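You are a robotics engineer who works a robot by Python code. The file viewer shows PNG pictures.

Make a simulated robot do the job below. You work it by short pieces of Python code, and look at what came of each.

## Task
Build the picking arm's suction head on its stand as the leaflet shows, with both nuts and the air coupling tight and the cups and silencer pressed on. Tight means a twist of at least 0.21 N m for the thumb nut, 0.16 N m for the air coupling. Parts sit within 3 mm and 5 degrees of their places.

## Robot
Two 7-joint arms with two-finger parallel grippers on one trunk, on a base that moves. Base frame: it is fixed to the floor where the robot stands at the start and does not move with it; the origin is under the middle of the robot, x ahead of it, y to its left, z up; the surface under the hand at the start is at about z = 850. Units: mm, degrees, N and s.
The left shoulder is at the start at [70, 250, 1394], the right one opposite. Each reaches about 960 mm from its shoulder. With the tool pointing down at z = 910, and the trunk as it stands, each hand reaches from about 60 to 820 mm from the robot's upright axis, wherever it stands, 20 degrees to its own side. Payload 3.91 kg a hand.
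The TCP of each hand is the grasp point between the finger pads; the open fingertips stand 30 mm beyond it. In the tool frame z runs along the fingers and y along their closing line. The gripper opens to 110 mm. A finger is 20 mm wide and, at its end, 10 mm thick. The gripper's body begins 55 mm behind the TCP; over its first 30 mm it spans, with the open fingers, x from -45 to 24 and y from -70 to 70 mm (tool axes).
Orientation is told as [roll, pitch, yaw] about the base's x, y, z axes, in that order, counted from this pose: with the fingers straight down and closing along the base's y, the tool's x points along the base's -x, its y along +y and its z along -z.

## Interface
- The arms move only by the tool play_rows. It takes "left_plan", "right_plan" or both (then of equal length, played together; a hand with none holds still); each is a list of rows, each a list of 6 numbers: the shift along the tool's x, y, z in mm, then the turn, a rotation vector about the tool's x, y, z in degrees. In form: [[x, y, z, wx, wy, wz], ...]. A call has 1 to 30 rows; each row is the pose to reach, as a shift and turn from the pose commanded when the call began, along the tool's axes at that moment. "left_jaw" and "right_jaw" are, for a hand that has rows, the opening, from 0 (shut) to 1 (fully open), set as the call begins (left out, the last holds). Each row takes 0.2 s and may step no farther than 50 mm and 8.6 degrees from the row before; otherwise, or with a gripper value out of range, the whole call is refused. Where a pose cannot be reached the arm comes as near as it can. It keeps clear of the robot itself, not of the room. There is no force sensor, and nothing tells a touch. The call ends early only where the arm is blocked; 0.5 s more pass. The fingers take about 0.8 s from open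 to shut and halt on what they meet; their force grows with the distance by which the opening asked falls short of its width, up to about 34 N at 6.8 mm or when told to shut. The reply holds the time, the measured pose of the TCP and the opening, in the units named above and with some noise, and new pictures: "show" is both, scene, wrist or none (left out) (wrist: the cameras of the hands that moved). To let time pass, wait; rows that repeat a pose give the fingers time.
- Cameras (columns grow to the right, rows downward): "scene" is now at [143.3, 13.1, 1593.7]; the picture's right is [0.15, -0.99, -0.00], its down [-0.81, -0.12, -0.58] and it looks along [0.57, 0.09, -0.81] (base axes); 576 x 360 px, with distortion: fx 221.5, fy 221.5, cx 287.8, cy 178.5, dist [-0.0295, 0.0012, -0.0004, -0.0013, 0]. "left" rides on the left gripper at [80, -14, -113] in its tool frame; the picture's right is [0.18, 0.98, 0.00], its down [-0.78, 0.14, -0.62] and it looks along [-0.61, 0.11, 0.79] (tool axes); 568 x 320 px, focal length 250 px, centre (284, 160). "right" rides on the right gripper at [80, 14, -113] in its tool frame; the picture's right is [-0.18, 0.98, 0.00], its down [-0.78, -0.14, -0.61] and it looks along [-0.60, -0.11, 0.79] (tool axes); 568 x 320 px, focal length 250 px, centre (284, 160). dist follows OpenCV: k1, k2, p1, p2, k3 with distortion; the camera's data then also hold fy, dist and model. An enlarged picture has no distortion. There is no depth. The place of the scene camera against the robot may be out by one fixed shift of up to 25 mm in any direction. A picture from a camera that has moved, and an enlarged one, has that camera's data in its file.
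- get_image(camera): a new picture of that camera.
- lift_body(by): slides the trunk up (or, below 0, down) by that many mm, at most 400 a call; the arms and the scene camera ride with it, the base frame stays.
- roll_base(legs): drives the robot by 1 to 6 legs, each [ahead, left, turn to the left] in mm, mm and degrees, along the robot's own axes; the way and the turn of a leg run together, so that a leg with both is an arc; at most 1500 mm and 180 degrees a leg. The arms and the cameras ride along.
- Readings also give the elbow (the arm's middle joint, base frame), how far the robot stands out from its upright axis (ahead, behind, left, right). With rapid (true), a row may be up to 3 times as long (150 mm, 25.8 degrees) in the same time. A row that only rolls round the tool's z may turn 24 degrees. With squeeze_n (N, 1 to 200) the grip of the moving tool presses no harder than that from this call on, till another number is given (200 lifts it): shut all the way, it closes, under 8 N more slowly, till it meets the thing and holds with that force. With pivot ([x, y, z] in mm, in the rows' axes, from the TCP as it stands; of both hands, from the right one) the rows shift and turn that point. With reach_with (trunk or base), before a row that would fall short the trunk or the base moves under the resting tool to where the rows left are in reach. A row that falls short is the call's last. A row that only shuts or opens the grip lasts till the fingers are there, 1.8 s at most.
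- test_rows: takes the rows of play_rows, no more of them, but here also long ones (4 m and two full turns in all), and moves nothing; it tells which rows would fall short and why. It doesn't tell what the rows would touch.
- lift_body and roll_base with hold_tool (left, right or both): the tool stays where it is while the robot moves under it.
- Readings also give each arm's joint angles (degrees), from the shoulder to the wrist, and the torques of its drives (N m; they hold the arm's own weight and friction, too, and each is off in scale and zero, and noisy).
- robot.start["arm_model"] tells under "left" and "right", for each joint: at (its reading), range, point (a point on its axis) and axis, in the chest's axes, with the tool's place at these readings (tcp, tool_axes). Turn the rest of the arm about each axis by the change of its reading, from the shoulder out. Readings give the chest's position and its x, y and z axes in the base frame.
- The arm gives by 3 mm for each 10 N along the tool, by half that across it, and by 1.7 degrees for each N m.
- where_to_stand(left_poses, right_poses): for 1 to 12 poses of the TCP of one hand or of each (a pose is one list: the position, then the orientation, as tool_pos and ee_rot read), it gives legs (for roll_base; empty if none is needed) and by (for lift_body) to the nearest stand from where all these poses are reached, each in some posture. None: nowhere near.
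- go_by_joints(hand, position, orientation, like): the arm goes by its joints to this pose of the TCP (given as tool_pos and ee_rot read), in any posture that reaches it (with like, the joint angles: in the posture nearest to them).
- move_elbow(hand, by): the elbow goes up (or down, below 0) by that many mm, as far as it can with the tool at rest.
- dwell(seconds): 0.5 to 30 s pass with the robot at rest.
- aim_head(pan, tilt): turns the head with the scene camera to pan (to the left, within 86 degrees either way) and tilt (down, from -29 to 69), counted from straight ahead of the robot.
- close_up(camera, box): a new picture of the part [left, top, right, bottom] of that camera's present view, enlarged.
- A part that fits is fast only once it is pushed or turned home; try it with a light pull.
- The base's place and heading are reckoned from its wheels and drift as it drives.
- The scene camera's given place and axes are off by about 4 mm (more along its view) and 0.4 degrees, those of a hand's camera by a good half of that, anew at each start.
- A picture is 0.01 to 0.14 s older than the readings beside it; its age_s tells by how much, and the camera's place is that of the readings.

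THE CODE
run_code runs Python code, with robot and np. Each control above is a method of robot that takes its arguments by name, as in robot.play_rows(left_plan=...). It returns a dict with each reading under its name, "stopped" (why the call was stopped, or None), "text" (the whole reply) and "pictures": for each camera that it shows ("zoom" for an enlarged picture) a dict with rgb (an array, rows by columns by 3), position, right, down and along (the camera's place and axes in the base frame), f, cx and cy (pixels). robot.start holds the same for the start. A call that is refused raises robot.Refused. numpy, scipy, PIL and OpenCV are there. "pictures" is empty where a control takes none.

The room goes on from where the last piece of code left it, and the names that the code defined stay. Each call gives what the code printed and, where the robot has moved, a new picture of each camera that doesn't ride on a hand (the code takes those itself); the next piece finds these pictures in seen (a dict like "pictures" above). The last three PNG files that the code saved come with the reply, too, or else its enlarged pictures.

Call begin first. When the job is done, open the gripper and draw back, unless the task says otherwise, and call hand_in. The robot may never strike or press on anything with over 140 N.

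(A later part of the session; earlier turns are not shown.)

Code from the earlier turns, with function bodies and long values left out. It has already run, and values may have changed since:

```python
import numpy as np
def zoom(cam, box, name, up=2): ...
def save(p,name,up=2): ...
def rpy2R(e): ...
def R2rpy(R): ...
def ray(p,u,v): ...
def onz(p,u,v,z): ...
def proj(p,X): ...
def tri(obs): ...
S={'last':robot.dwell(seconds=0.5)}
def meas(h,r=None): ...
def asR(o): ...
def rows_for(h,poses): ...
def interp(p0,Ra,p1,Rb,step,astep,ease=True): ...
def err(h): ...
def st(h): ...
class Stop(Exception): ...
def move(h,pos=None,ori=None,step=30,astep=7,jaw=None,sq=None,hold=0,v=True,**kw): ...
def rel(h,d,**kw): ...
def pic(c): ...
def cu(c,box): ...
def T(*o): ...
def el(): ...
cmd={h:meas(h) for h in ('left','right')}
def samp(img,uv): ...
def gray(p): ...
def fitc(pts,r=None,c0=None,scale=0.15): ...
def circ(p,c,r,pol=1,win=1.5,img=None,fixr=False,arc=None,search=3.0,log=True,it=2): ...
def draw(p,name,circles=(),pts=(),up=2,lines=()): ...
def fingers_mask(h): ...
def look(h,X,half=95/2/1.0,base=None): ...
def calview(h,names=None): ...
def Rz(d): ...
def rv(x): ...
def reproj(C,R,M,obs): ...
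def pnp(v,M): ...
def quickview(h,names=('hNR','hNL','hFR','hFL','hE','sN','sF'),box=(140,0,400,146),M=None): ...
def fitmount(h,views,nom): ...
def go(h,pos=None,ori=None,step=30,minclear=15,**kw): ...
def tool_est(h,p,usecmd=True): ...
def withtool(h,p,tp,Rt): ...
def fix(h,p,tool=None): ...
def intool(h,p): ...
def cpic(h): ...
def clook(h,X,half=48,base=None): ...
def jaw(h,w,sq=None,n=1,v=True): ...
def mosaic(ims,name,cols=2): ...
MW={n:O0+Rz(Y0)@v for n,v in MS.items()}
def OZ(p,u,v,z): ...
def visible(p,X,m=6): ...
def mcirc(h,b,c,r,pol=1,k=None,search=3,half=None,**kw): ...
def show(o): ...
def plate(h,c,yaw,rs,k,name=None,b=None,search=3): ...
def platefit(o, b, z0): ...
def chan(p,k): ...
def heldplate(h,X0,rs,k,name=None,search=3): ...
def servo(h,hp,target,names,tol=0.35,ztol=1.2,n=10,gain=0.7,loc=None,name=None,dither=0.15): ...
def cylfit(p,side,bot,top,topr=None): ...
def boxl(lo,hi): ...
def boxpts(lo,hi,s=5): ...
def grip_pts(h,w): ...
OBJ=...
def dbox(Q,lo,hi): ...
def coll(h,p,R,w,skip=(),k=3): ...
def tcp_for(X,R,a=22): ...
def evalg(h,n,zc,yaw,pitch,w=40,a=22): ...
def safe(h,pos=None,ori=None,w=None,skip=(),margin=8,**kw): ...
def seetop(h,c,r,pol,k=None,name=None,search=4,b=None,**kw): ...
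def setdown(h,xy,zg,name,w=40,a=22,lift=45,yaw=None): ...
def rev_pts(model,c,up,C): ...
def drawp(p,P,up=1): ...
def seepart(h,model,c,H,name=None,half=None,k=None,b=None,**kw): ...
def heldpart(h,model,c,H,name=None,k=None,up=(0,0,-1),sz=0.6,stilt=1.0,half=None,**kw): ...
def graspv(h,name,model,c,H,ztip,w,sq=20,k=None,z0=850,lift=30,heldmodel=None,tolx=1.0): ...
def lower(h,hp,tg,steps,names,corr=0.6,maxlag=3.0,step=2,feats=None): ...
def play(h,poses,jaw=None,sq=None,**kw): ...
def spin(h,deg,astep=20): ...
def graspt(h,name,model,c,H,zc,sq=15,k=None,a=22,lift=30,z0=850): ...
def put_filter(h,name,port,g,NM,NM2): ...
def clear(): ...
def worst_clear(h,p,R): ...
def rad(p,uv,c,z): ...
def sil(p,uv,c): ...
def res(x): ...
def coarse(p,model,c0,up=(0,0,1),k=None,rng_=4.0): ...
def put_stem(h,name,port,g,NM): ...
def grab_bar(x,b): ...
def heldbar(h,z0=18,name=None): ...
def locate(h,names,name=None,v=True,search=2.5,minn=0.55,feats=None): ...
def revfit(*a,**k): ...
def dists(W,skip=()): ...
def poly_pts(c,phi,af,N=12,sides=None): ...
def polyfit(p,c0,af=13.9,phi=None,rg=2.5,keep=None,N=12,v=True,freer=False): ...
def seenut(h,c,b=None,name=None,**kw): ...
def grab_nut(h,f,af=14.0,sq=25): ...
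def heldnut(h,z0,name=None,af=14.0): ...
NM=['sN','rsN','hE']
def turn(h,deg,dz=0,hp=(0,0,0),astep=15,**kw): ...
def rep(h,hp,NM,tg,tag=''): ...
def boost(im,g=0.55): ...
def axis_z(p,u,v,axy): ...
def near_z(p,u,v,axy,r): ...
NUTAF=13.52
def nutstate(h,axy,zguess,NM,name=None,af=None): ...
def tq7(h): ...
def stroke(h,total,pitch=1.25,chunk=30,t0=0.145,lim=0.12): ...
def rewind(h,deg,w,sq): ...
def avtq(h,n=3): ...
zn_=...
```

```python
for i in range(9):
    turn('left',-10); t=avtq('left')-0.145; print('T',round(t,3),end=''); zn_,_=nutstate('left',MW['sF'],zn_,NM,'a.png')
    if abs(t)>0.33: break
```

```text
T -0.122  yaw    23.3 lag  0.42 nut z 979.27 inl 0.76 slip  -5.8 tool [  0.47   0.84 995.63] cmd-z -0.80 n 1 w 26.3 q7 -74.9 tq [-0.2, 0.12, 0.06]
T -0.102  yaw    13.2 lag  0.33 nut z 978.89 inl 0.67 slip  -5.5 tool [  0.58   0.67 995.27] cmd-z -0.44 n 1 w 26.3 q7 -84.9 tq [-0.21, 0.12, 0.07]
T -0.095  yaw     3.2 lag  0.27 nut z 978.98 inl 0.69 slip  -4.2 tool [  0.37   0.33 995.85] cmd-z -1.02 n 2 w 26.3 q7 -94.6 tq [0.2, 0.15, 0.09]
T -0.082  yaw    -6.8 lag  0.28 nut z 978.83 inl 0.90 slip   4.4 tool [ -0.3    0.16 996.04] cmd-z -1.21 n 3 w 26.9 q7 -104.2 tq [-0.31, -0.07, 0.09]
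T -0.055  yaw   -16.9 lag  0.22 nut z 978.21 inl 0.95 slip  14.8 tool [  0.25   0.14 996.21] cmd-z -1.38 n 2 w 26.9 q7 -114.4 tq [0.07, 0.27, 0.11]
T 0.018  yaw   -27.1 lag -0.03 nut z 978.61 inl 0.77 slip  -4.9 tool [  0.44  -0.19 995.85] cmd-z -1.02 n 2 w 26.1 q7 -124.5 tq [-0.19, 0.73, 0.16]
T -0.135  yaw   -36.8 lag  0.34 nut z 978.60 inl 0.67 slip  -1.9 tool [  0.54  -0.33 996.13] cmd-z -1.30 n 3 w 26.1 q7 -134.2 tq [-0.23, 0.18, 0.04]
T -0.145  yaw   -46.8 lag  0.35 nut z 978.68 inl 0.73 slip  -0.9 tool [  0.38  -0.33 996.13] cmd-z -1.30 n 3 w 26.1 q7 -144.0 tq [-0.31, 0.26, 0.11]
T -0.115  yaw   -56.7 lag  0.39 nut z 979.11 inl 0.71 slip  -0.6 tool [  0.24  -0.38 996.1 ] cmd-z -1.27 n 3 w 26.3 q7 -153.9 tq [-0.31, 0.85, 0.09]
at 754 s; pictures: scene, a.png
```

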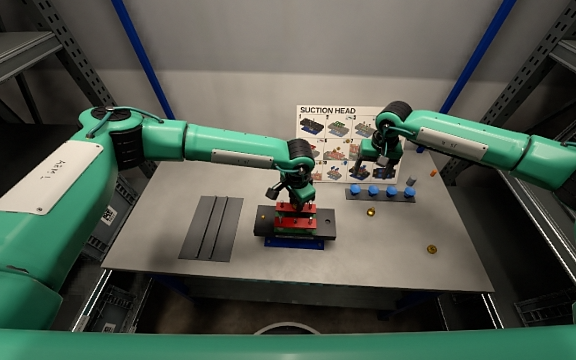

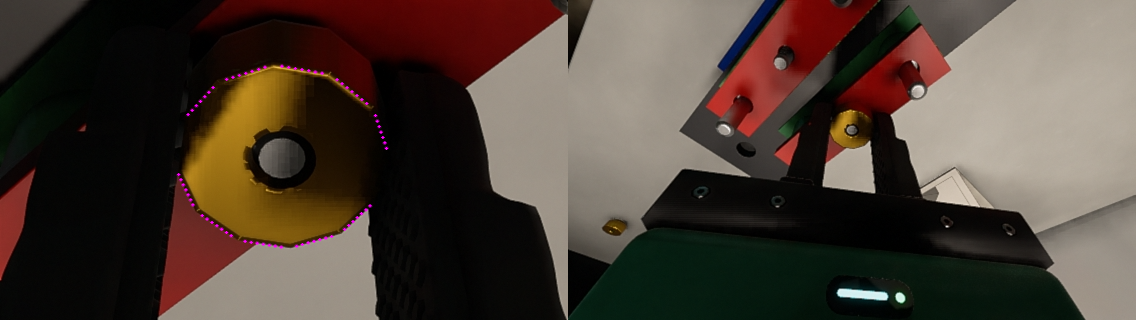

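```python
rewind('left',150,33,200); zn_,sl=nutstate('left',MW['sF'],zn_,NM)
for i in range(14):
    turn('left',-10); t=tq7('left')-0.145; print('T',round(t,3),end=''); zn_,sl2=nutstate('left',MW['sF'],zn_,NM,'a.png')
    ds=(sl2-sl+15)%30-15; sl=sl2
    if abs(t)>0.45 or ds>6: break
```

```text
yaw    93.3 lag  0.41 nut z 979.09 inl 0.67 slip   0.0 tool [ -0.31   0.51 995.86] cmd-z -1.03 n 2 w 26.0 q7 -5.9 tq [0.14, -0.09, 0.21]
T -0.235  yaw    83.8 lag  0.90 nut z 978.53 inl 0.63 slip   3.7 tool [ -0.18   0.6  995.91] cmd-z -1.08 n 1 w 26.0 q7 -15.3 tq [-0.03, -0.08, -0.09]
T -0.295  yaw    73.7 lag  0.84 nut z 979.10 inl 0.86 slip   4.4 tool [ -0.21   0.8  995.68] cmd-z -0.85 n 2 w 26.0 q7 -25.2 tq [-0.09, 0.05, -0.15]
T -0.265  yaw    63.9 lag  0.98 nut z 979.36 inl 0.62 slip  12.8 tool [ -0.14   0.9  995.78] cmd-z -0.95 n 1 w 26.7 q7 -34.9 tq [-0.17, -0.04, -0.12]
at 760 s; pictures: scene, a.png
```

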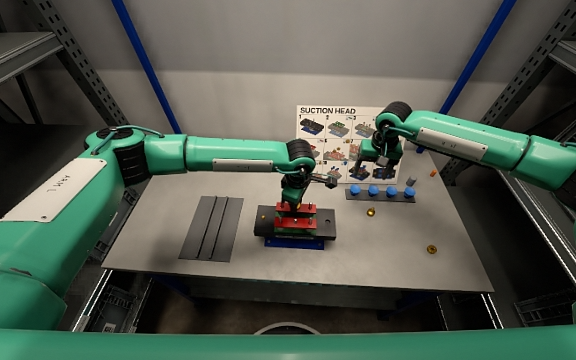

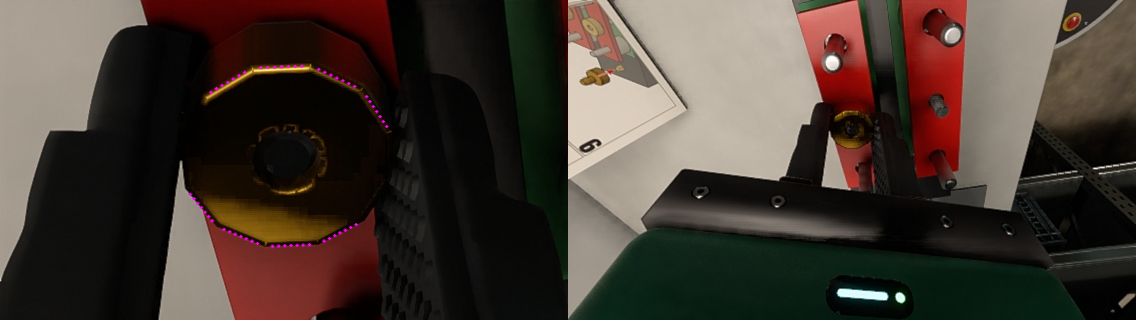

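```python
for i in range(7):
    turn('left',-10); t=tq7('left')-0.145; print('T',round(t,3),end=''); zn_,sl2=nutstate('left',MW['sF'],zn_,NM,'a.png')
    print('      nut angle mod 30',round((R2rpy(S['loc'][1])[2]+sl2)%30,1))
```

```text
T -0.135  yaw    53.5 lag  0.64 nut z 979.21 inl 0.98 slip  -6.7 tool [  0.05   0.97 995.51] cmd-z -0.68 n 1 w 26.9 q7 -45.0 tq [-0.12, -0.08, 0.01]
      nut angle mod 30 16.8
T -0.005  yaw    43.0 lag  0.11 nut z 979.59 inl 0.79 slip   3.7 tool [  0.27   1.08 995.86] cmd-z -1.03 n 1 w 26.4 q7 -55.5 tq [-0.14, 0.22, 0.14]
      nut angle mod 30 16.7
T -0.365  yaw    34.2 lag  1.31 nut z 978.97 inl 0.59 slip  12.3 tool [  0.36   1.13 995.52] cmd-z -0.69 n 1 w 26.4 q7 -63.7 tq [0.1, 0.1, -0.22]
      nut angle mod 30 16.5
T -0.255  yaw    23.8 lag  0.87 nut z 979.37 inl 0.73 slip  -6.7 tool [ -0.55   0.26 996.23] cmd-z -1.40 n 1 w 26.7 q7 -73.9 tq [0.0, 0.35, -0.11]
      nut angle mod 30 17.0
T -0.005  yaw    13.2 lag  0.33 nut z 979.13 inl 0.69 slip   4.2 tool [ -0.3    0.27 996.13] cmd-z -1.30 n 1 w 26.3 q7 -84.4 tq [-0.09, 0.05, 0.14]
      nut angle mod 30 17.4
T -0.165  yaw     3.4 lag  0.50 nut z 979.18 inl 0.73 slip  13.7 tool [  0.16   0.11 996.89] cmd-z -2.06 n 2 w 26.1 q7 -94.2 tq [-0.07, -0.01, -0.02]
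      nut angle mod 30 17.1
T -0.305  yaw    -6.1 lag  1.05 nut z 978.76 inl 0.84 slip  -6.7 tool [  0.36   0.05 996.62] cmd-z -1.79 n 3 w 26.3 q7 -103.6 tq [0.03, 0.43, -0.16]
      nut angle mod 30 17.2
at 764 s; pictures: scene, a.png
```

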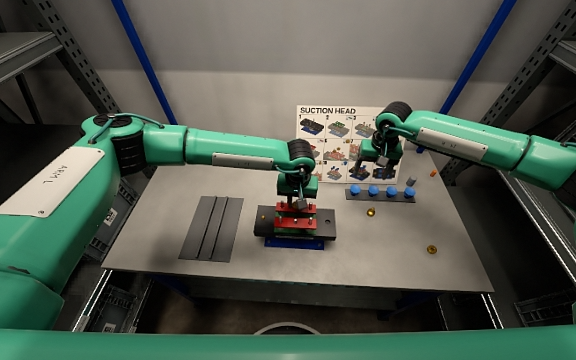

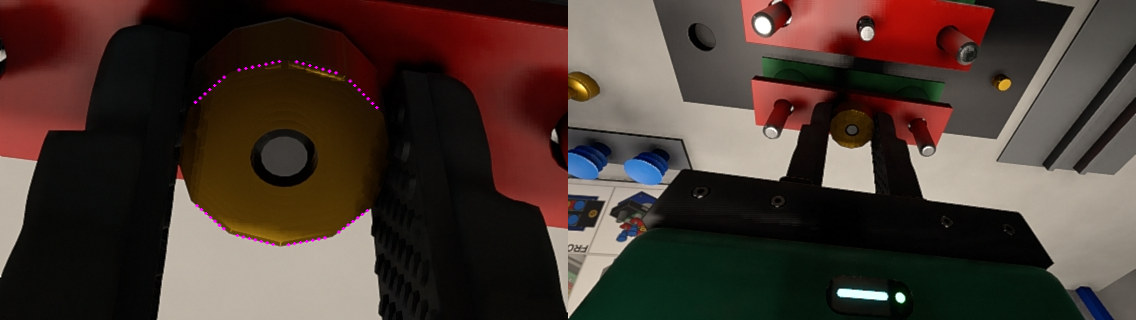

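```python
jaw('left',34,sq=25)
safe('left',cmd['left'][0]+[0,0,55],step=10,skip=('studF',),margin=3)
OBJ['nutF']=(*MW['sF'][:2],14,979.5)
safe('left',[660,380,1060],[0,0,-3.65],step=25)
safe('right',[620,-30,1010],[0,0,-20],step=25,jaw=44)
r=robot.lift_body(by=125,hold_tool='both'); S['last']=r; print(r['stopped']); el()
S['last']=robot.move_elbow(hand='right',by=-200); el(); st('right')
OBJ['nut2']=(495,-258,14,868)
R=rpy2R([0,0,-40])
for P in ([560,-120,960],[520,-200,930],[495,-258,912],[495,-258,885]): print(P,worst_clear('right',P,R))
```

```text
left t 765.6 pos [595.4, 196.4, 996.9] rot [0.2, 0.2, -7.1] w 33.5 err [ 0.44 -0.16  2.07] [0.18 0.13 0.02] q [78.6, 13.1, -103.6, 92.8, -102.5, 74.7, -104.6]
left at [597.1, 198.9, 1050.7] [0.2, 0.2, -7.1] w 33.5 room (10.3, 'finger', 'pinFR') elb (253, 84) q67 [78.5, -103.9]
left at [660.6, 381.2, 1061.6] [0.0, 0.0, -3.6] w 33.5 room (27.6, 'finger', 'pinFL') elb (119, 84) q67 [76.5, -120.4]
right at [619.3, -30.9, 1010.4] [-0.1, -0.3, -20.0] w 45.0 room (67.0, 'finger', 'stand') elb (117, 64) q67 [78.6, -103.7]
None
elbows [475.1, 670.3, 1399.7] [398.5, -294.2, 1350.7] clear (142, 91) chest [77.0, 222.9, 1495.5]
elbows [477.4, 669.1, 1401.7] [276.8, -177.5, 1154.3] clear (143, 199) chest [76.1, 223.4, 1498.2]
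right t 775.2 pos [618.3, -29.4, 1010.4] rot [0.0, 0.0, -20.1] w 44.3 err [-1.7  0.6  0.4] [-0.   0.  -0.1] q [18.8, 23.7, -25.4, 93.5, -150.8, 100.2, -134.7]
[560, -120, 960] (np.float64(46.03785342681249), np.float64(552.4763397757577))
[520, -200, 930] (np.float64(14.428379262826923), np.float64(562.6373731027992))
[495, -258, 912] (np.float64(-0.336924030254238), np.float64(579.420660946793))
[495, -258, 885] (np.float64(9.462326918192502), np.float64(598.2233912946052))
at 775 s; pictures: scene
```

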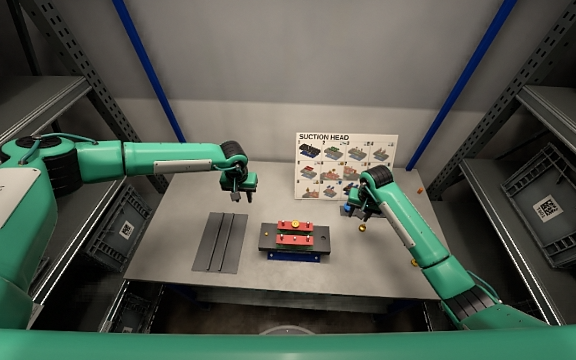

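```python
def lowgo(P,R=None,**kw):
    p0,Ra=cmd['right']; Rb=Ra if R is None else R
    for p,Rr in interp(p0,Ra,np.array(P,float),Rb,55,20):
        if clear()[1]<75: S['last']=robot.move_elbow(hand='right',by=-60); el()
        assert clear()[1]>45
        safe('right',p,Rr,step=20,minclear=-15,**kw)
R=rpy2R([0,0,-45])
lowgo([560,-130,960],R); lowgo([495,-258,915]); el()
f=seenut('right',[495,-258,867.5],af=NUTAF,rg=5,freer=True,name='a.png'); print(f['b']['tool'][0])
```

```text
right at [599.8, -63.9, 994.7] [-0.2, 0.0, -28.1] w 44.3 room (77.4, 'finger', 'coup') elb (143, 144) q67 [94.0, -122.9]
right at [579.8, -96.9, 977.0] [-0.1, 0.0, -36.7] w 44.3 room (59.3, 'finger', 'coup') elb (143, 126) q67 [90.9, -117.4]
right at [559.2, -131.1, 960.9] [0.0, 0.2, -44.9] w 44.3 room (54.6, 'finger', 'coup') elb (143, 112) q67 [88.1, -112.9]
right at [538.2, -174.2, 945.2] [0.0, 0.2, -44.8] w 44.3 room (61.1, 'finger', 'coup') elb (143, 89) q67 [83.9, -116.3]
right at [515.0, -217.3, 931.6] [0.0, 0.2, -44.8] w 44.3 room (32.0, 'finger', 'nut2') elb (143, 70) q67 [79.4, -120.0]
elbows [477.4, 669.1, 1401.7] [143.0, -221.9, 1150.0] clear (143, 146) chest [75.0, 224.4, 1497.5]
right at [494.4, -259.0, 914.5] [0.1, 0.1, -45.0] w 44.3 room (18.9, 'finger', 'nut2') elb (143, 114) q67 [82.9, -134.1]
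elbows [477.4, 669.1, 1401.7] [126.9, -252.6, 1168.5] clear (143, 114) chest [76.1, 223.7, 1496.0]
  poly [ 493.95 -255.91  867.5 ] phi 22.0 af 13.43 inl 0.74
[ 494.55 -258.91  914.64]
at 782 s; pictures: scene, a.png
```

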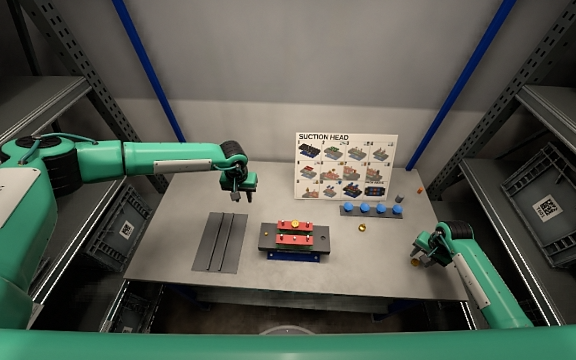

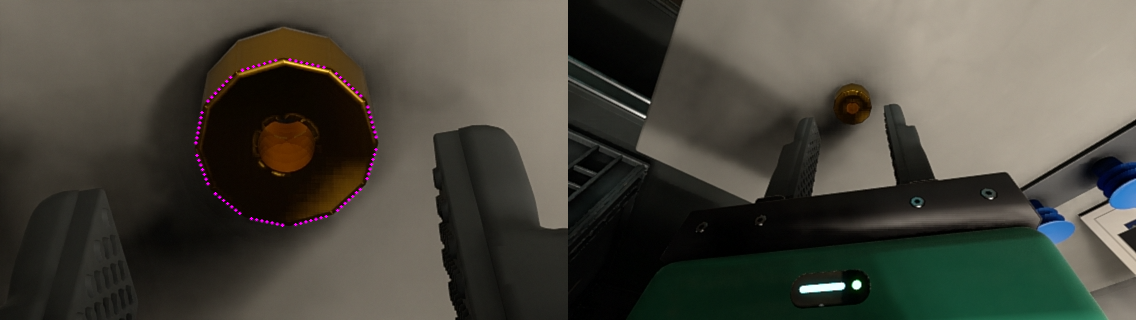

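```python
tp,Rt=f['b']['tool']; OBJ['nut2']=(*f['c'][:2],14,868)
safe('right',cmd['right'][0]+np.r_[f['c'][:2],885]-tp,[0,0,f['phi']-60],step=6,skip=('nut2','table'),minclear=-15)
f=seenut('right',f['c'],af=NUTAF,phi=f['phi'],freer=True)
dt=grab_nut('right',f,af=NUTAF)
hn1,hn2=heldnut('right',dt[2],'a.png',af=NUTAF)
```

```text
right at [493.0, -255.3, 885.6] [0.1, -0.2, -38.2] w 44.3 room (147.7, 'body', 'cup4') elb (143, 106) q67 [76.8, -138.3]
  poly [ 493.32 -255.72  867.5 ] phi 21.8 af 13.46 inl 0.74
  nut in tool [ 0.02 -0.68 18.05]
  nut in tool [-0.49 -0.14 18.16]
  nut in tool [-0.11  0.37 18.35]
width 26.8
  poly [-0.17 -0.09 18.35] phi 0.4 af 13.38 inl 0.91
  by size [-1.03 -0.26 19.75]
at 787 s; pictures: scene, a.png
```

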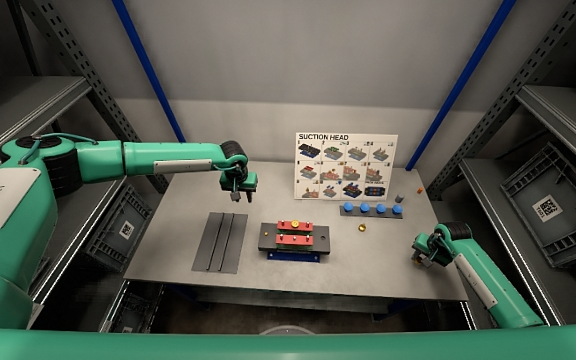

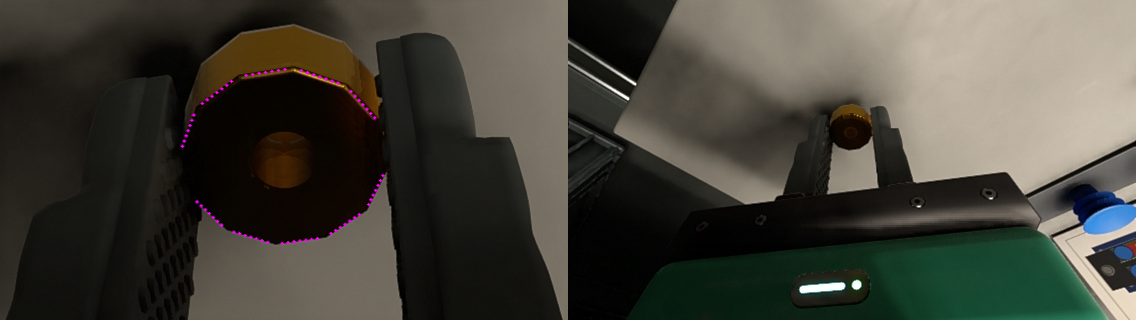

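```python
del OBJ['nut2']; hn=np.array([-0.3,-0.1,36.0])
lowgo([540,-150,965],rpy2R([0,0,-38]))
safe('right',[560,-20,1020],[0,0,-15],step=25)
safe('right',[542.5,120,1055],[0,0,-3.65],step=25)
safe('right',[542.5,200.4,1055],step=25)
safe('right',[542.5,200.4,1022],step=10,skip=('studN',))
NM=['sF','hE']
tp,Rt=locate('right',NM,'a.png'); b=withtool('right',pic('right'),tp,Rt)
tg=MW['sN']+[0,0,2.5]
e=servo('right',hn,tg,NM,tol=0.3); st('right')
heldnut('right',18.35,'b.png',af=NUTAF)
```

```text
right at [508.0, -221.4, 931.2] [0.1, 0.1, -38.2] w 26.8 room (34.9, 'finger', 'table') elb (143, 103) q67 [83.9, -132.9]
right at [524.3, -186.0, 947.0] [0.1, 0.1, -38.2] w 26.8 room (53.1, 'finger', 'table') elb (143, 119) q67 [87.9, -129.6]
right at [539.1, -150.8, 966.9] [0.0, 0.2, -38.2] w 26.8 room (71.3, 'finger', 'table') elb (143, 116) q67 [90.9, -124.3]
right at [558.9, -19.8, 1019.8] [-0.2, 0.1, -15.0] w 26.8 room (83.1, 'finger', 'coup') elb (143, 131) q67 [96.4, -125.1]
right at [541.5, 118.3, 1056.4] [0.0, -0.1, -3.5] w 26.8 room (32.7, 'finger', 'pinNR') elb (142, 179) q67 [98.6, -114.1]
right at [540.7, 198.3, 1055.8] [0.0, -0.1, -3.5] w 26.8 room (32.0, 'finger', 'pinNR') elb (142, 244) q67 [98.6, -107.6]
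right at [541.7, 199.7, 1021.3] [0.0, -0.1, -3.5] w 26.8 room (16.6, 'finger', 'pinNL') elb (142, 247) q67 [94.5, -108.7]
  loc ['sF', 'hE'] tool [ 541.68  199.18 1022.03] vs est [ 0.47 -0.25  0.52  0.06 -0.   -0.07] res [0.7 0.6]
  servo 2 first [ 0.45  1.25 -5.13] last [ 0.24  0.15 -0.66] n 2
right t 798.8 pos [542.1, 199.7, 1018.5] rot [0.0, -0.1, -3.5] w 26.8 err [-0.81 -1.83  1.12] [-0.01 -0.1   0.15] q [37.8, 19.1, -69.5, 97.6, -138.6, 93.9, -108.8]
  poly [-0.15  0.03 18.35] phi 0.4 af 13.59 inl 0.87
  by size [ 0.28  0.11 17.65]
at 799 s; pictures: scene, a.png, b.png
```

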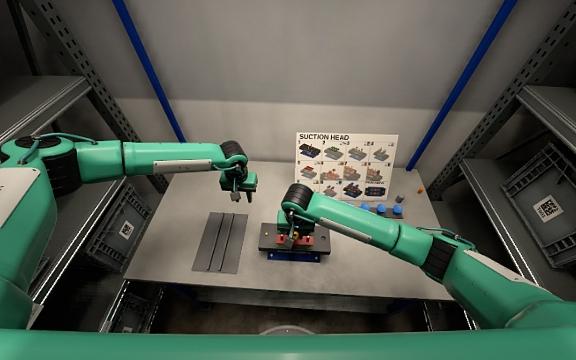

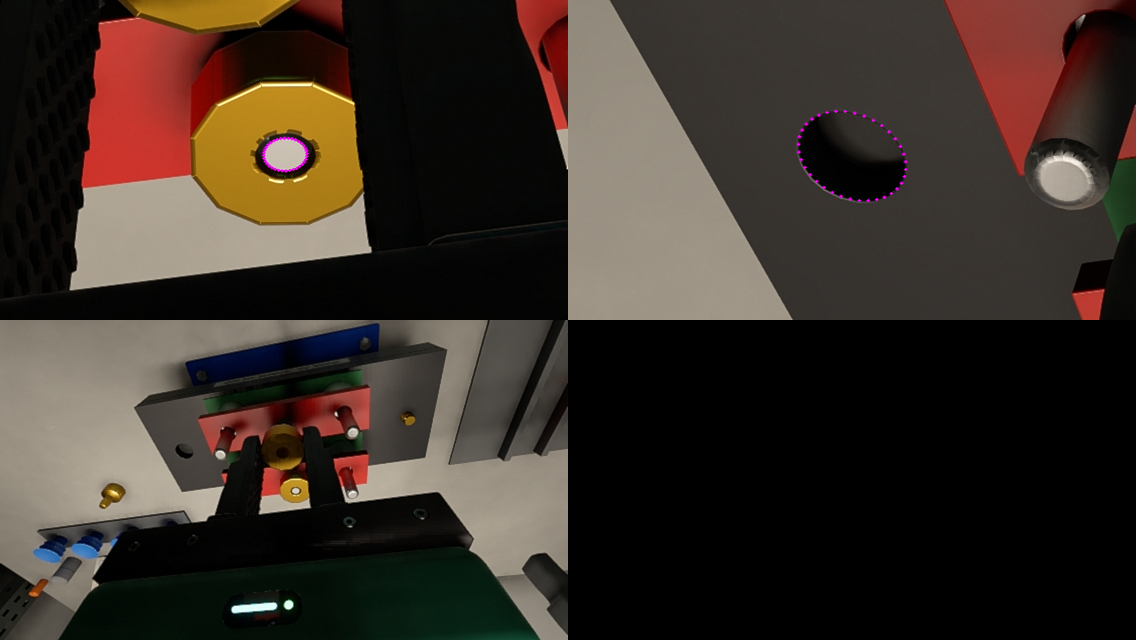

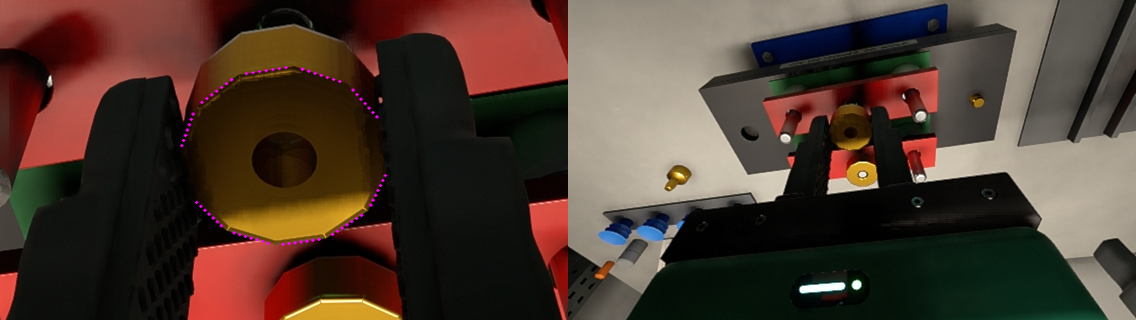

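```python
P,lag=lower('right',hn,tg,[3,2,3,3,3],NM,maxlag=1.7)
heldnut('right',18.35,'b.png',af=NUTAF)
assert P[2]<972
jaw('right',33.5,sq=25); S['last']=robot.dwell(seconds=0.5)
zn_,sl=nutstate('right',MW['sN'],983.8,NM,'a.png')
```

```text
base z 978.94 xy err [0.22 0.09] lag 0.39 n 2 w 26.8 tq [11.23, -4.34, 4.03, 7.15, 0.25, 0.27, -0.18]
  base z 976.76 xy err [-0.2  -0.17] lag 0.21 n 2 w 26.8 tq [11.17, -2.76, 4.74, 7.56, 0.41, 0.18, -0.27]
  base z 972.98 xy err [-0.26 -0.08] lag -0.57 n 2 w 26.8 tq [11.48, -1.99, 4.08, 7.58, 0.25, 0.19, -0.22]
  base z 970.72 xy err [0.16 0.61] lag 0.17 n 2 w 26.8 tq [11.16, -2.0, 5.25, 7.15, 0.53, 0.36, -0.12]
  base z 968.24 xy err [0.34 0.16] lag 0.68 n 2 w 26.8 tq [10.69, -1.83, 3.97, 7.53, 0.75, 0.44, -0.19]
  poly [-0.17  0.03 18.35] phi 0.5 af 13.6 inl 0.97
  by size [ 0.34  0.13 17.51]
right t 803.1 pos [541.2, 198.8, 1002.6] rot [0.0, -0.2, -3.7] w 33.9 err [-1.8  -3.09 -0.78] [-0.01 -0.2  -0.05] q [36.6, 18.7, -69.4, 95.9, -139.9, 92.5, -109.8]
  yaw    -3.7 lag -0.09 nut z 984.22 inl 0.93 slip  -1.4 tool [  -0.87   -0.2  1003.23] cmd-z 0.16 n 2 w 33.9 q7 -109.8 tq [0.42, 0.31, -0.23]
at 804 s; pictures: scene, b.png, a.png
```

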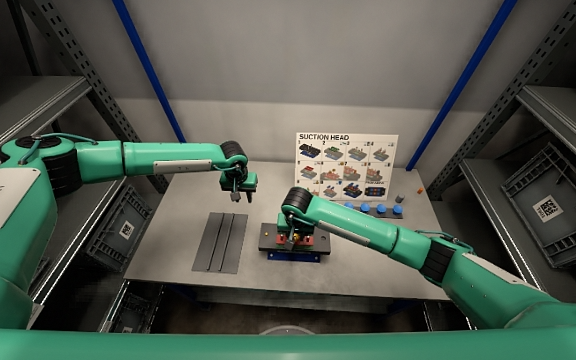

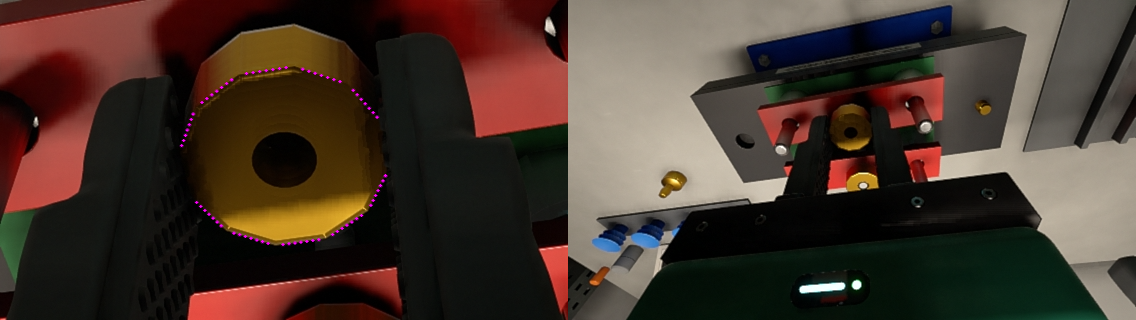

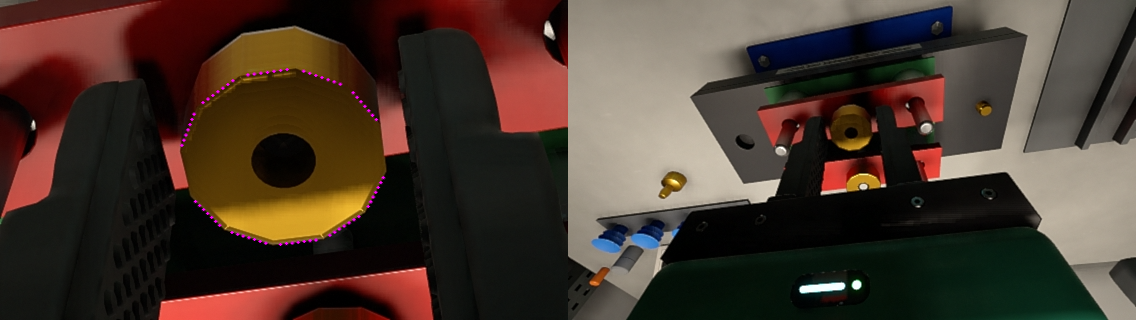

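```python
servo('right',[0,0,0],np.r_[MW['sN'][:2],1001.3],NM,tol=0.35,dither=0.05)
t0R=avtq('right',5); print('zero',t0R)
rewind('right',28.6,33,14); zn_,_=nutstate('right',MW['sN'],zn_,NM)
rel('right',[0,0,-0.7],v=False)
for k in range(4):
    if k: rewind('right',300,33,14); zn_,_=nutstate('right',MW['sN'],zn_,NM)
    hit=stroke('right',300,t0=t0R,lim=0.14)
    zn_,_=nutstate('right',MW['sN'],zn_-1.0,NM,'a.png')
    if hit: break
```

```text
servo 2 first [ 0.88  0.2  -1.94] last [-0.04  0.15 -0.88] n 2
zero -0.192
  yaw    24.7 lag -0.28 nut z 984.20 inl 0.89 slip   0.1 tool [   0.46    0.13 1002.33] cmd-z -0.69 n 2 w 27.6 q7 -134.4 tq [0.66, -0.1, -0.25]
  torque [np.float64(0.05), np.float64(0.03), np.float64(0.02), np.float64(0.06), np.float64(0.16)] q7 8.8 w 27.6
  yaw  -125.1 lag -0.02 nut z 983.73 inl 0.81 slip   1.3 tool [  -0.06    0.   1001.32] cmd-z -0.90 n 2 w 27.6 q7 8.8 tq [1.01, -0.7, -0.03]
at 813 s; pictures: scene, a.png
```

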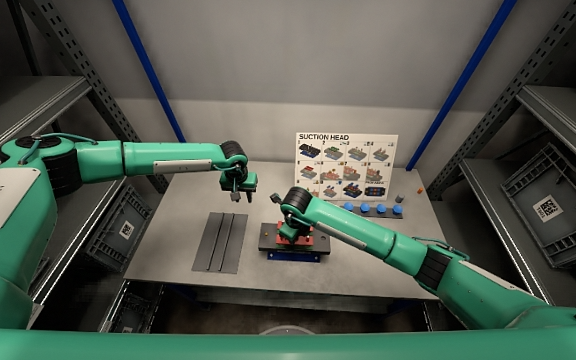

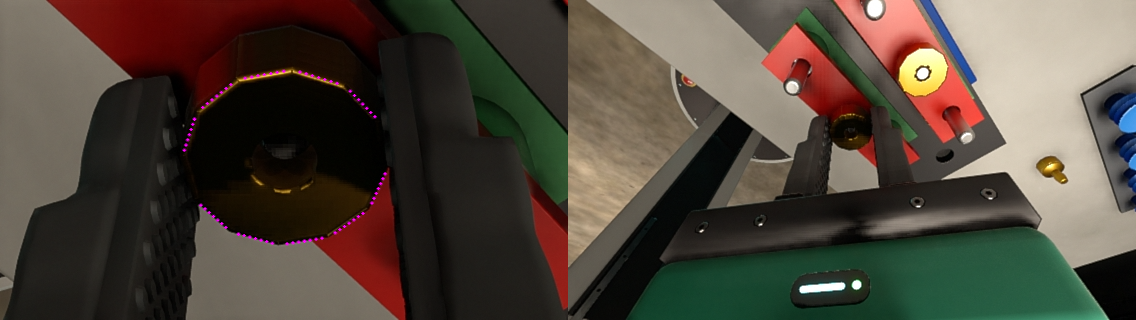

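```python
hit=stroke('right',150,t0=t0R,lim=0.22); zn_,_=nutstate('right',MW['sN'],zn_-0.5,NM)
for k in range(3):
    rewind('right',300,33,14); zn_,_=nutstate('right',MW['sN'],zn_,NM)
    hit=stroke('right',300,t0=t0R,lim=0.22)
    zn_,_=nutstate('right',MW['sN'],zn_-1.0,NM,'a.png')
    if hit: break
```

```text
torque [np.float64(-0.01), np.float64(0.06), np.float64(0.04), np.float64(0.07), np.float64(0.08)] q7 153.2 w 27.6
  yaw    85.1 lag  0.14 nut z 983.28 inl 0.71 slip   1.6 tool [   0.23    0.26 1000.79] cmd-z -0.89 n 1 w 27.6 q7 153.2 tq [0.99, -0.18, -0.11]
  yaw    25.0 lag  0.08 nut z 982.99 inl 0.87 slip   1.3 tool [   0.14    0.31 1000.4 ] cmd-z -0.50 n 1 w 26.8 q7 -117.4 tq [0.42, -0.02, -0.07]
  torque [np.float64(0.14), np.float64(-0.03), np.float64(0.07), np.float64(0.03), np.float64(-0.02), np.float64(0.06), np.float64(-0.06), np.float64(-0.01), np.float64(-0.01), np.float64(0.1)] q7 153.7 w 26.3
  yaw    85.1 lag  0.17 nut z 981.94 inl 0.70 slip  -1.7 tool [  0.18   0.01 999.16] cmd-z -0.30 n 1 w 26.3 q7 153.7 tq [-0.32, -0.38, -0.09]
  yaw    24.8 lag -0.16 nut z 982.07 inl 0.90 slip  -1.7 tool [  0.22   0.48 998.79] cmd-z 0.07 n 1 w 27.2 q7 -116.8 tq [0.83, 0.52, -0.07]
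  torque [np.float64(0.04), np.float64(0.06), np.float64(0.01), np.float64(0.04), np.float64(-0.16), np.float64(-0.04), np.float64(0.14), np.float64(-0.03), np.float64(0.13), np.float64(0.15)] q7 153.9 w 26.3
  yaw    85.0 lag  0.04 nut z 981.34 inl 0.86 slip   8.5 tool [  0.12  -0.58 997.72] cmd-z 0.09 n 1 w 26.3 q7 153.9 tq [0.22, 0.08, -0.04]
  yaw    25.0 lag  0.09 nut z 981.15 inl 0.91 slip   8.6 tool [  0.45   0.44 997.85] cmd-z -0.04 n 1 w 27.0 q7 -117.5 tq [0.38, -0.04, -0.23]
  torque [np.float64(0.12), np.float64(0.04), np.float64(0.08), np.float64(0.16), np.float64(0.0), np.float64(0.06), np.float64(-0.08), np.float64(0.06), np.float64(-0.03), np.float64(0.14)] q7 154.1 w 26.3
  yaw    84.9 lag -0.02 nut z 979.88 inl 0.68 slip -10.7 tool [  0.07  -1.38 996.97] cmd-z -0.20 n 1 w 26.3 q7 154.1 tq [0.6, -0.14, -0.05]
at 859 s; pictures: scene, a.png
```

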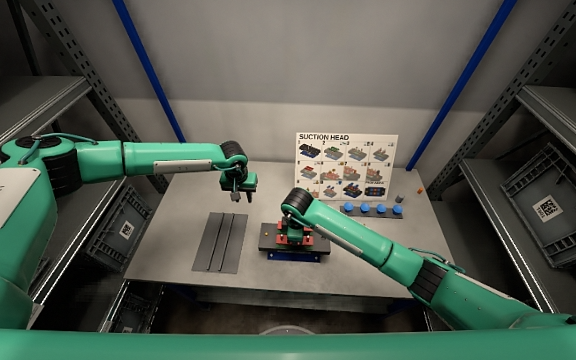

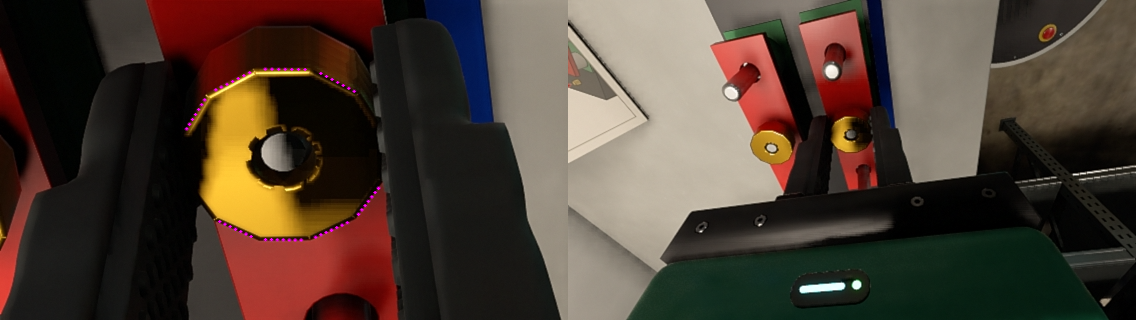

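```python
def tighten(h,axy,zg,NM,t0,nmax,step=12,af=None,state=None):
    state=state or (lambda z:nutstate(h,axy,z,NM,'a.png',af=af))
    z,sl=state(zg); still=0; peak=0
    for i in range(nmax):
        turn(h,-step,dz=-1.0*step/360*(still==0)); t=tq7(h)-t0; print(f'T {t:5.2f}',end=''); z,sl2=state(z)
        ds=(sl2-sl+8)%30-8; sl=sl2; adv=step-ds; peak=max(peak,abs(t))
        still=still+1 if adv<2 else 0
        if still>=5: print('stopped advancing, peak',peak); return z,True
    return z,False
jaw('right',33,v=False); turn('right',289.3,astep=22)
servo('right',[0,0,0],np.r_[MW['sN'][:2],996.5],NM,tol=0.35,dither=0.05,n=5)
jaw('right',0,sq=200)
zn_,done=tighten('right',MW['sN'],zn_,NM,t0R,23)
```

```text
servo 2 first [-0.1  -0.62 -0.72] last [-0.16 -0.16  0.42] n 1
right t 864.7 pos [542.5, 201.5, 996.0] rot [0.1, 0.1, 14.2] w 26.0 err [-1.22 -0.14 -0.27] [ 0.07  0.12 -0.05] q [69.8, 17.8, -113.2, 94.9, -114.2, 64.0, -107.3]
  yaw    14.2 lag -0.02 nut z 980.12 inl 0.87 slip   1.4 tool [  0.29  -0.14 995.82] cmd-z 0.45 n 2 w 26.0 q7 -107.3 tq [0.23, 0.44, -0.16]
T  0.10  yaw     2.5 lag  0.22 nut z 979.89 inl 0.86 slip   1.1 tool [  0.14  -0.01 995.82] cmd-z 0.42 n 1 w 25.7 q7 -96.1 tq [0.05, 0.76, -0.09]
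T -0.05  yaw    -9.8 lag -0.08 nut z 979.80 inl 0.84 slip   1.6 tool [  0.01   0.21 996.03] cmd-z 0.18 n 1 w 25.7 q7 -84.4 tq [0.6, 0.81, -0.24]
T  0.02  yaw   -21.6 lag  0.19 nut z 979.45 inl 0.89 slip   1.7 tool [ -0.22   0.17 996.01] cmd-z 0.16 n 1 w 25.7 q7 -73.4 tq [0.34, 0.88, -0.17]
T -0.02  yaw   -34.0 lag -0.23 nut z 979.54 inl 0.80 slip   1.6 tool [ -0.11   0.06 995.86] cmd-z 0.28 n 1 w 25.7 q7 -61.9 tq [0.33, 0.7, -0.21]
T  0.01  yaw   -45.8 lag -0.08 nut z 979.05 inl 0.66 slip   2.2 tool [ -0.16   0.81 996.22] cmd-z -0.12 n 0 w 25.7 q7 -50.7 tq [0.04, 1.01, -0.18]
T  0.12  yaw   -57.8 lag -0.03 nut z 980.23 inl 0.67 slip   2.0 tool [  0.02  -0.31 995.69] cmd-z 0.38 n 1 w 25.7 q7 -39.5 tq [-0.07, -0.08, -0.07]
T -0.06  yaw   -70.0 lag -0.25 nut z 979.98 inl 0.71 slip   2.2 tool [ -0.16  -0.09 995.9 ] cmd-z 0.14 n 1 w 25.7 q7 -27.9 tq [0.16, 0.92, -0.25]
T  0.02  yaw   -81.8 lag -0.03 nut z 979.97 inl 0.74 slip   1.8 tool [ -0.17  -0.09 995.87] cmd-z 0.14 n 1 w 25.7 q7 -16.9 tq [0.04, 0.71, -0.17]
T  0.06  yaw   -93.6 lag  0.13 nut z 979.92 inl 0.84 slip   1.9 tool [ -0.16   0.11 996.02] cmd-z -0.05 n 1 w 25.7 q7 -6.0 tq [0.16, 0.68, -0.13]
T  0.02  yaw  -105.7 lag  0.05 nut z 979.98 inl 0.76 slip   2.5 tool [ -0.14   0.06 995.98] cmd-z -0.04 n 1 w 25.7 q7 5.1 tq [-0.35, 0.92, -0.17]
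T -0.01  yaw  -118.0 lag -0.28 nut z 979.65 inl 0.86 slip   1.4 tool [ -0.15  -0.09 995.44] cmd-z 0.46 n 2 w 25.7 q7 16.5 tq [-0.1, 0.35, -0.2]
T  0.07  yaw  -129.9 lag -0.16 nut z 979.90 inl 0.86 slip   1.5 tool [ -0.21  -0.09 995.57] cmd-z 0.30 n 2 w 25.7 q7 27.4 tq [-0.16, 0.24, -0.12]
T  0.03  yaw  -141.7 lag  0.04 nut z 979.56 inl 0.77 slip   1.8 tool [ -0.23  -0.09 995.22] cmd-z 0.62 n 2 w 25.7 q7 38.3 tq [-0.08, 0.0, -0.16]
T  0.05  yaw  -153.5 lag  0.22 nut z 979.62 inl 0.81 slip   1.7 tool [ -0.22   0.08 995.4 ] cmd-z 0.41 n 2 w 25.7 q7 49.0 tq [0.0, -0.02, -0.14]
T  0.03  yaw  -165.8 lag -0.08 nut z 979.59 inl 0.86 slip   2.1 tool [ -0.18   0.08 995.38] cmd-z 0.39 n 2 w 25.7 q7 60.0 tq [-0.01, -0.1, -0.16]
T -0.02  yaw  -177.5 lag  0.26 nut z 979.54 inl 0.80 slip   1.9 tool [  0.06   0.22 995.65] cmd-z 0.08 n 2 w 25.7 q7 70.6 tq [0.13, 0.2, -0.21]
T  0.13  yaw   170.1 lag -0.17 nut z 979.34 inl 0.64 slip   2.1 tool [ -0.05   0.12 995.47] cmd-z 0.24 n 2 w 25.7 q7 81.4 tq [0.1, 0.29, -0.06]
T -0.13  yaw   158.3 lag  0.09 nut z 979.98 inl 0.67 slip   2.1 tool [  0.14   0.24 996.01] cmd-z -0.34 n 1 w 25.7 q7 91.5 tq [-0.61, 0.01, -0.32]
T -0.11  yaw   146.2 lag -0.08 nut z 979.54 inl 0.73 slip   2.7 tool [  0.03  -0.28 995.93] cmd-z -0.29 n 1 w 25.7 q7 102.4 tq [0.38, 0.09, -0.3]
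T  0.06  yaw   134.1 lag -0.13 nut z 980.23 inl 0.73 slip   2.3 tool [  0.04  -0.03 996.18] cmd-z -0.58 n 1 w 25.7 q7 112.7 tq [0.24, 0.02, -0.13]
T -0.01  yaw   122.2 lag -0.04 nut z 980.22 inl 0.81 slip   2.2 tool [ -0.16  -0.32 996.55] cmd-z -0.98 n 1 w 25.7 q7 123.0 tq [-0.47, -0.08, -0.2]
T  0.10  yaw   110.7 lag  0.41 nut z 979.45 inl 0.74 slip   2.2 tool [  0.05  -0.08 995.49] cmd-z 0.05 n 1 w 25.7 q7 132.8 tq [-0.27, 0.57, -0.09]
T  0.12  yaw    98.4 lag  0.20 nut z 979.28 inl 0.76 slip   2.3 tool [ -0.47  -0.72 996.28] cmd-z -0.78 n 1 w 25.7 q7 143.1 tq [-0.27, 0.57, -0.07]
at 878 s; pictures: scene, a.png
```

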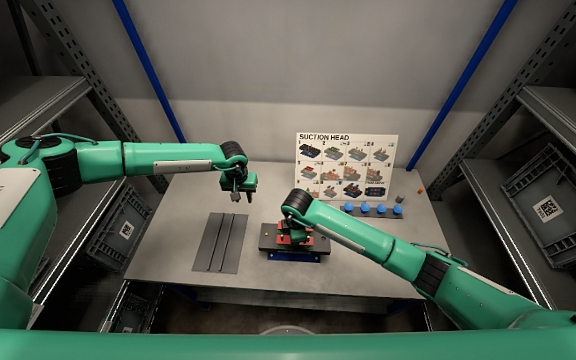

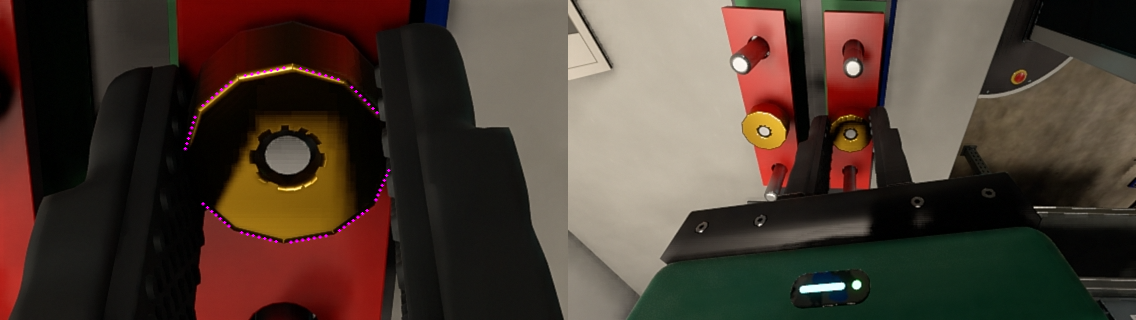

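```python
el()
jaw('right',33,v=False); turn('right',242,astep=22); jaw('right',0,sq=200)
zn_,done=tighten('right',MW['sN'],zn_,NM,t0R,22,step=11)
```

```text
elbows [475.8, 670.8, 1405.9] [352.9, -116.4, 1169.6] clear (141, 266) chest [77.6, 224.7, 1497.9]
right t 883.8 pos [542.0, 200.7, 997.5] rot [-0.1, -0.1, -19.6] w 26.7 err [-1.72 -0.94  2.  ] [-0.13 -0.06  0.15] q [66.4, 18.8, -108.6, 95.0, -117.0, 67.7, -74.8]
  yaw   -19.7 lag  0.10 nut z 978.70 inl 0.87 slip   0.0 tool [ -0.82   0.53 997.08] cmd-z -1.57 n 1 w 26.7 q7 -74.8 tq [0.4, 0.25, -0.12]
T  0.09  yaw   -30.5 lag  0.22 nut z 978.83 inl 0.81 slip   0.0 tool [ -0.77   0.57 997.18] cmd-z -1.71 n 1 w 26.7 q7 -64.6 tq [0.4, 0.13, -0.1]
T  0.22  yaw   -41.6 lag  0.20 nut z 979.83 inl 0.74 slip   0.7 tool [ -0.96   0.25 997.62] cmd-z -2.18 n 0 w 26.7 q7 -54.3 tq [0.31, 0.1, 0.03]
T  0.00  yaw   -52.7 lag  0.09 nut z 979.11 inl 0.61 slip   0.3 tool [ -0.44   0.27 996.79] cmd-z -1.38 n 1 w 26.7 q7 -43.9 tq [0.27, 0.64, -0.19]
T  0.20  yaw   -63.2 lag  0.58 nut z 979.02 inl 0.46 slip  -7.0 tool [ -0.24   0.52 996.76] cmd-z -1.37 n 1 w 26.7 q7 -34.3 tq [-0.28, 0.68, 0.01]
T  0.22  yaw   -74.3 lag  0.48 nut z 979.31 inl 0.73 slip   1.3 tool [ -0.25   0.5  996.93] cmd-z -1.58 n 1 w 26.7 q7 -23.7 tq [-0.51, 0.88, 0.03]
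T  0.17  yaw   -85.3 lag  0.47 nut z 979.25 inl 0.67 slip   0.8 tool [ -0.11   0.39 996.68] cmd-z -1.36 n 1 w 26.7 q7 -13.5 tq [-0.17, 1.03, -0.02]
T  0.26  yaw   -96.3 lag  0.42 nut z 979.14 inl 0.74 slip   0.3 tool [ -0.06   0.77 996.97] cmd-z -1.68 n 1 w 26.7 q7 -3.3 tq [-0.4, 0.92, 0.07]
T  0.26  yaw  -107.2 lag  0.50 nut z 979.08 inl 0.80 slip   0.3 tool [  0.09   0.46 996.53] cmd-z -1.27 n 1 w 26.7 q7 6.7 tq [-0.51, 0.47, 0.07]
T  0.34  yaw  -118.2 lag  0.53 nut z 979.16 inl 0.89 slip   0.9 tool [  0.17   0.32 996.47] cmd-z -1.24 n 2 w 26.7 q7 16.9 tq [0.15, 0.67, 0.15]
T  0.35  yaw  -129.3 lag  0.40 nut z 979.24 inl 0.87 slip   0.5 tool [  0.27   0.39 996.66] cmd-z -1.46 n 2 w 26.7 q7 27.1 tq [0.05, 0.9, 0.16]
T  0.30  yaw  -140.0 lag  0.78 nut z 979.00 inl 0.80 slip  -0.0 tool [  0.37   0.37 996.61] cmd-z -1.44 n 2 w 26.7 q7 36.8 tq [0.13, 0.79, 0.11]
T  0.23  yaw  -151.3 lag  0.45 nut z 978.98 inl 0.87 slip   1.6 tool [  0.08   0.12 996.33] cmd-z -1.19 n 2 w 26.8 q7 47.0 tq [0.19, 0.56, 0.04]
T  0.12  yaw  -162.3 lag  0.48 nut z 978.92 inl 1.00 slip  12.2 tool [ -0.2   -0.03 996.8 ] cmd-z -1.69 n 2 w 27.0 q7 56.9 tq [-0.19, 0.62, -0.07]
T -0.13  yaw  -173.8 lag -0.04 nut z 978.96 inl 0.86 slip  -6.4 tool [  1.02   0.21 996.84] cmd-z -1.73 n 2 w 26.1 q7 67.5 tq [0.5, 0.87, -0.32]
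T  0.17  yaw   175.7 lag  0.42 nut z 979.06 inl 0.80 slip  -1.8 tool [  0.13   0.01 996.83] cmd-z -1.72 n 2 w 25.9 q7 76.7 tq [0.29, 0.23, -0.02]
T  0.39  yaw   164.8 lag  0.60 nut z 979.36 inl 0.74 slip  -1.5 tool [  0.54  -0.11 997.36] cmd-z -2.29 n 1 w 26.1 q7 86.1 tq [0.05, 0.09, 0.2]
T  0.41  yaw   153.7 lag  0.45 nut z 979.19 inl 0.76 slip   5.8 tool [  0.75  -0.38 997.4 ] cmd-z -2.35 n 1 w 26.2 q7 96.0 tq [0.56, -0.28, 0.22]
T  0.16  yaw   142.7 lag  0.43 nut z 979.32 inl 0.95 slip -13.0 tool [  0.91  -0.88 997.52] cmd-z -2.50 n 1 w 27.0 q7 105.5 tq [0.46, -0.58, -0.03]
T -0.02  yaw   131.2 lag -0.01 nut z 979.13 inl 0.63 slip  -1.2 tool [  0.49  -0.55 997.23] cmd-z -2.22 n 1 w 26.3 q7 115.7 tq [0.18, -0.43, -0.21]
T  0.45  yaw   121.2 lag  0.97 nut z 979.03 inl 0.98 slip   8.3 tool [  0.27  -0.89 997.65] cmd-z -2.63 n 1 w 26.4 q7 124.2 tq [-0.15, -0.72, 0.26]
T  0.19  yaw   109.8 lag  0.55 nut z 979.15 inl 0.91 slip -10.0 tool [  0.21   0.19 996.58] cmd-z -1.56 n 1 w 27.2 q7 134.0 tq [0.33, -0.24, 0.0]
T  0.16  yaw    98.6 lag  0.31 nut z 979.14 inl 0.80 slip   1.1 tool [  0.09  -0.61 997.31] cmd-z -2.30 n 1 w 26.7 q7 143.2 tq [-0.27, -0.26, -0.03]
stopped advancing, peak 0.452
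at 898 s; pictures: scene, a.png
```

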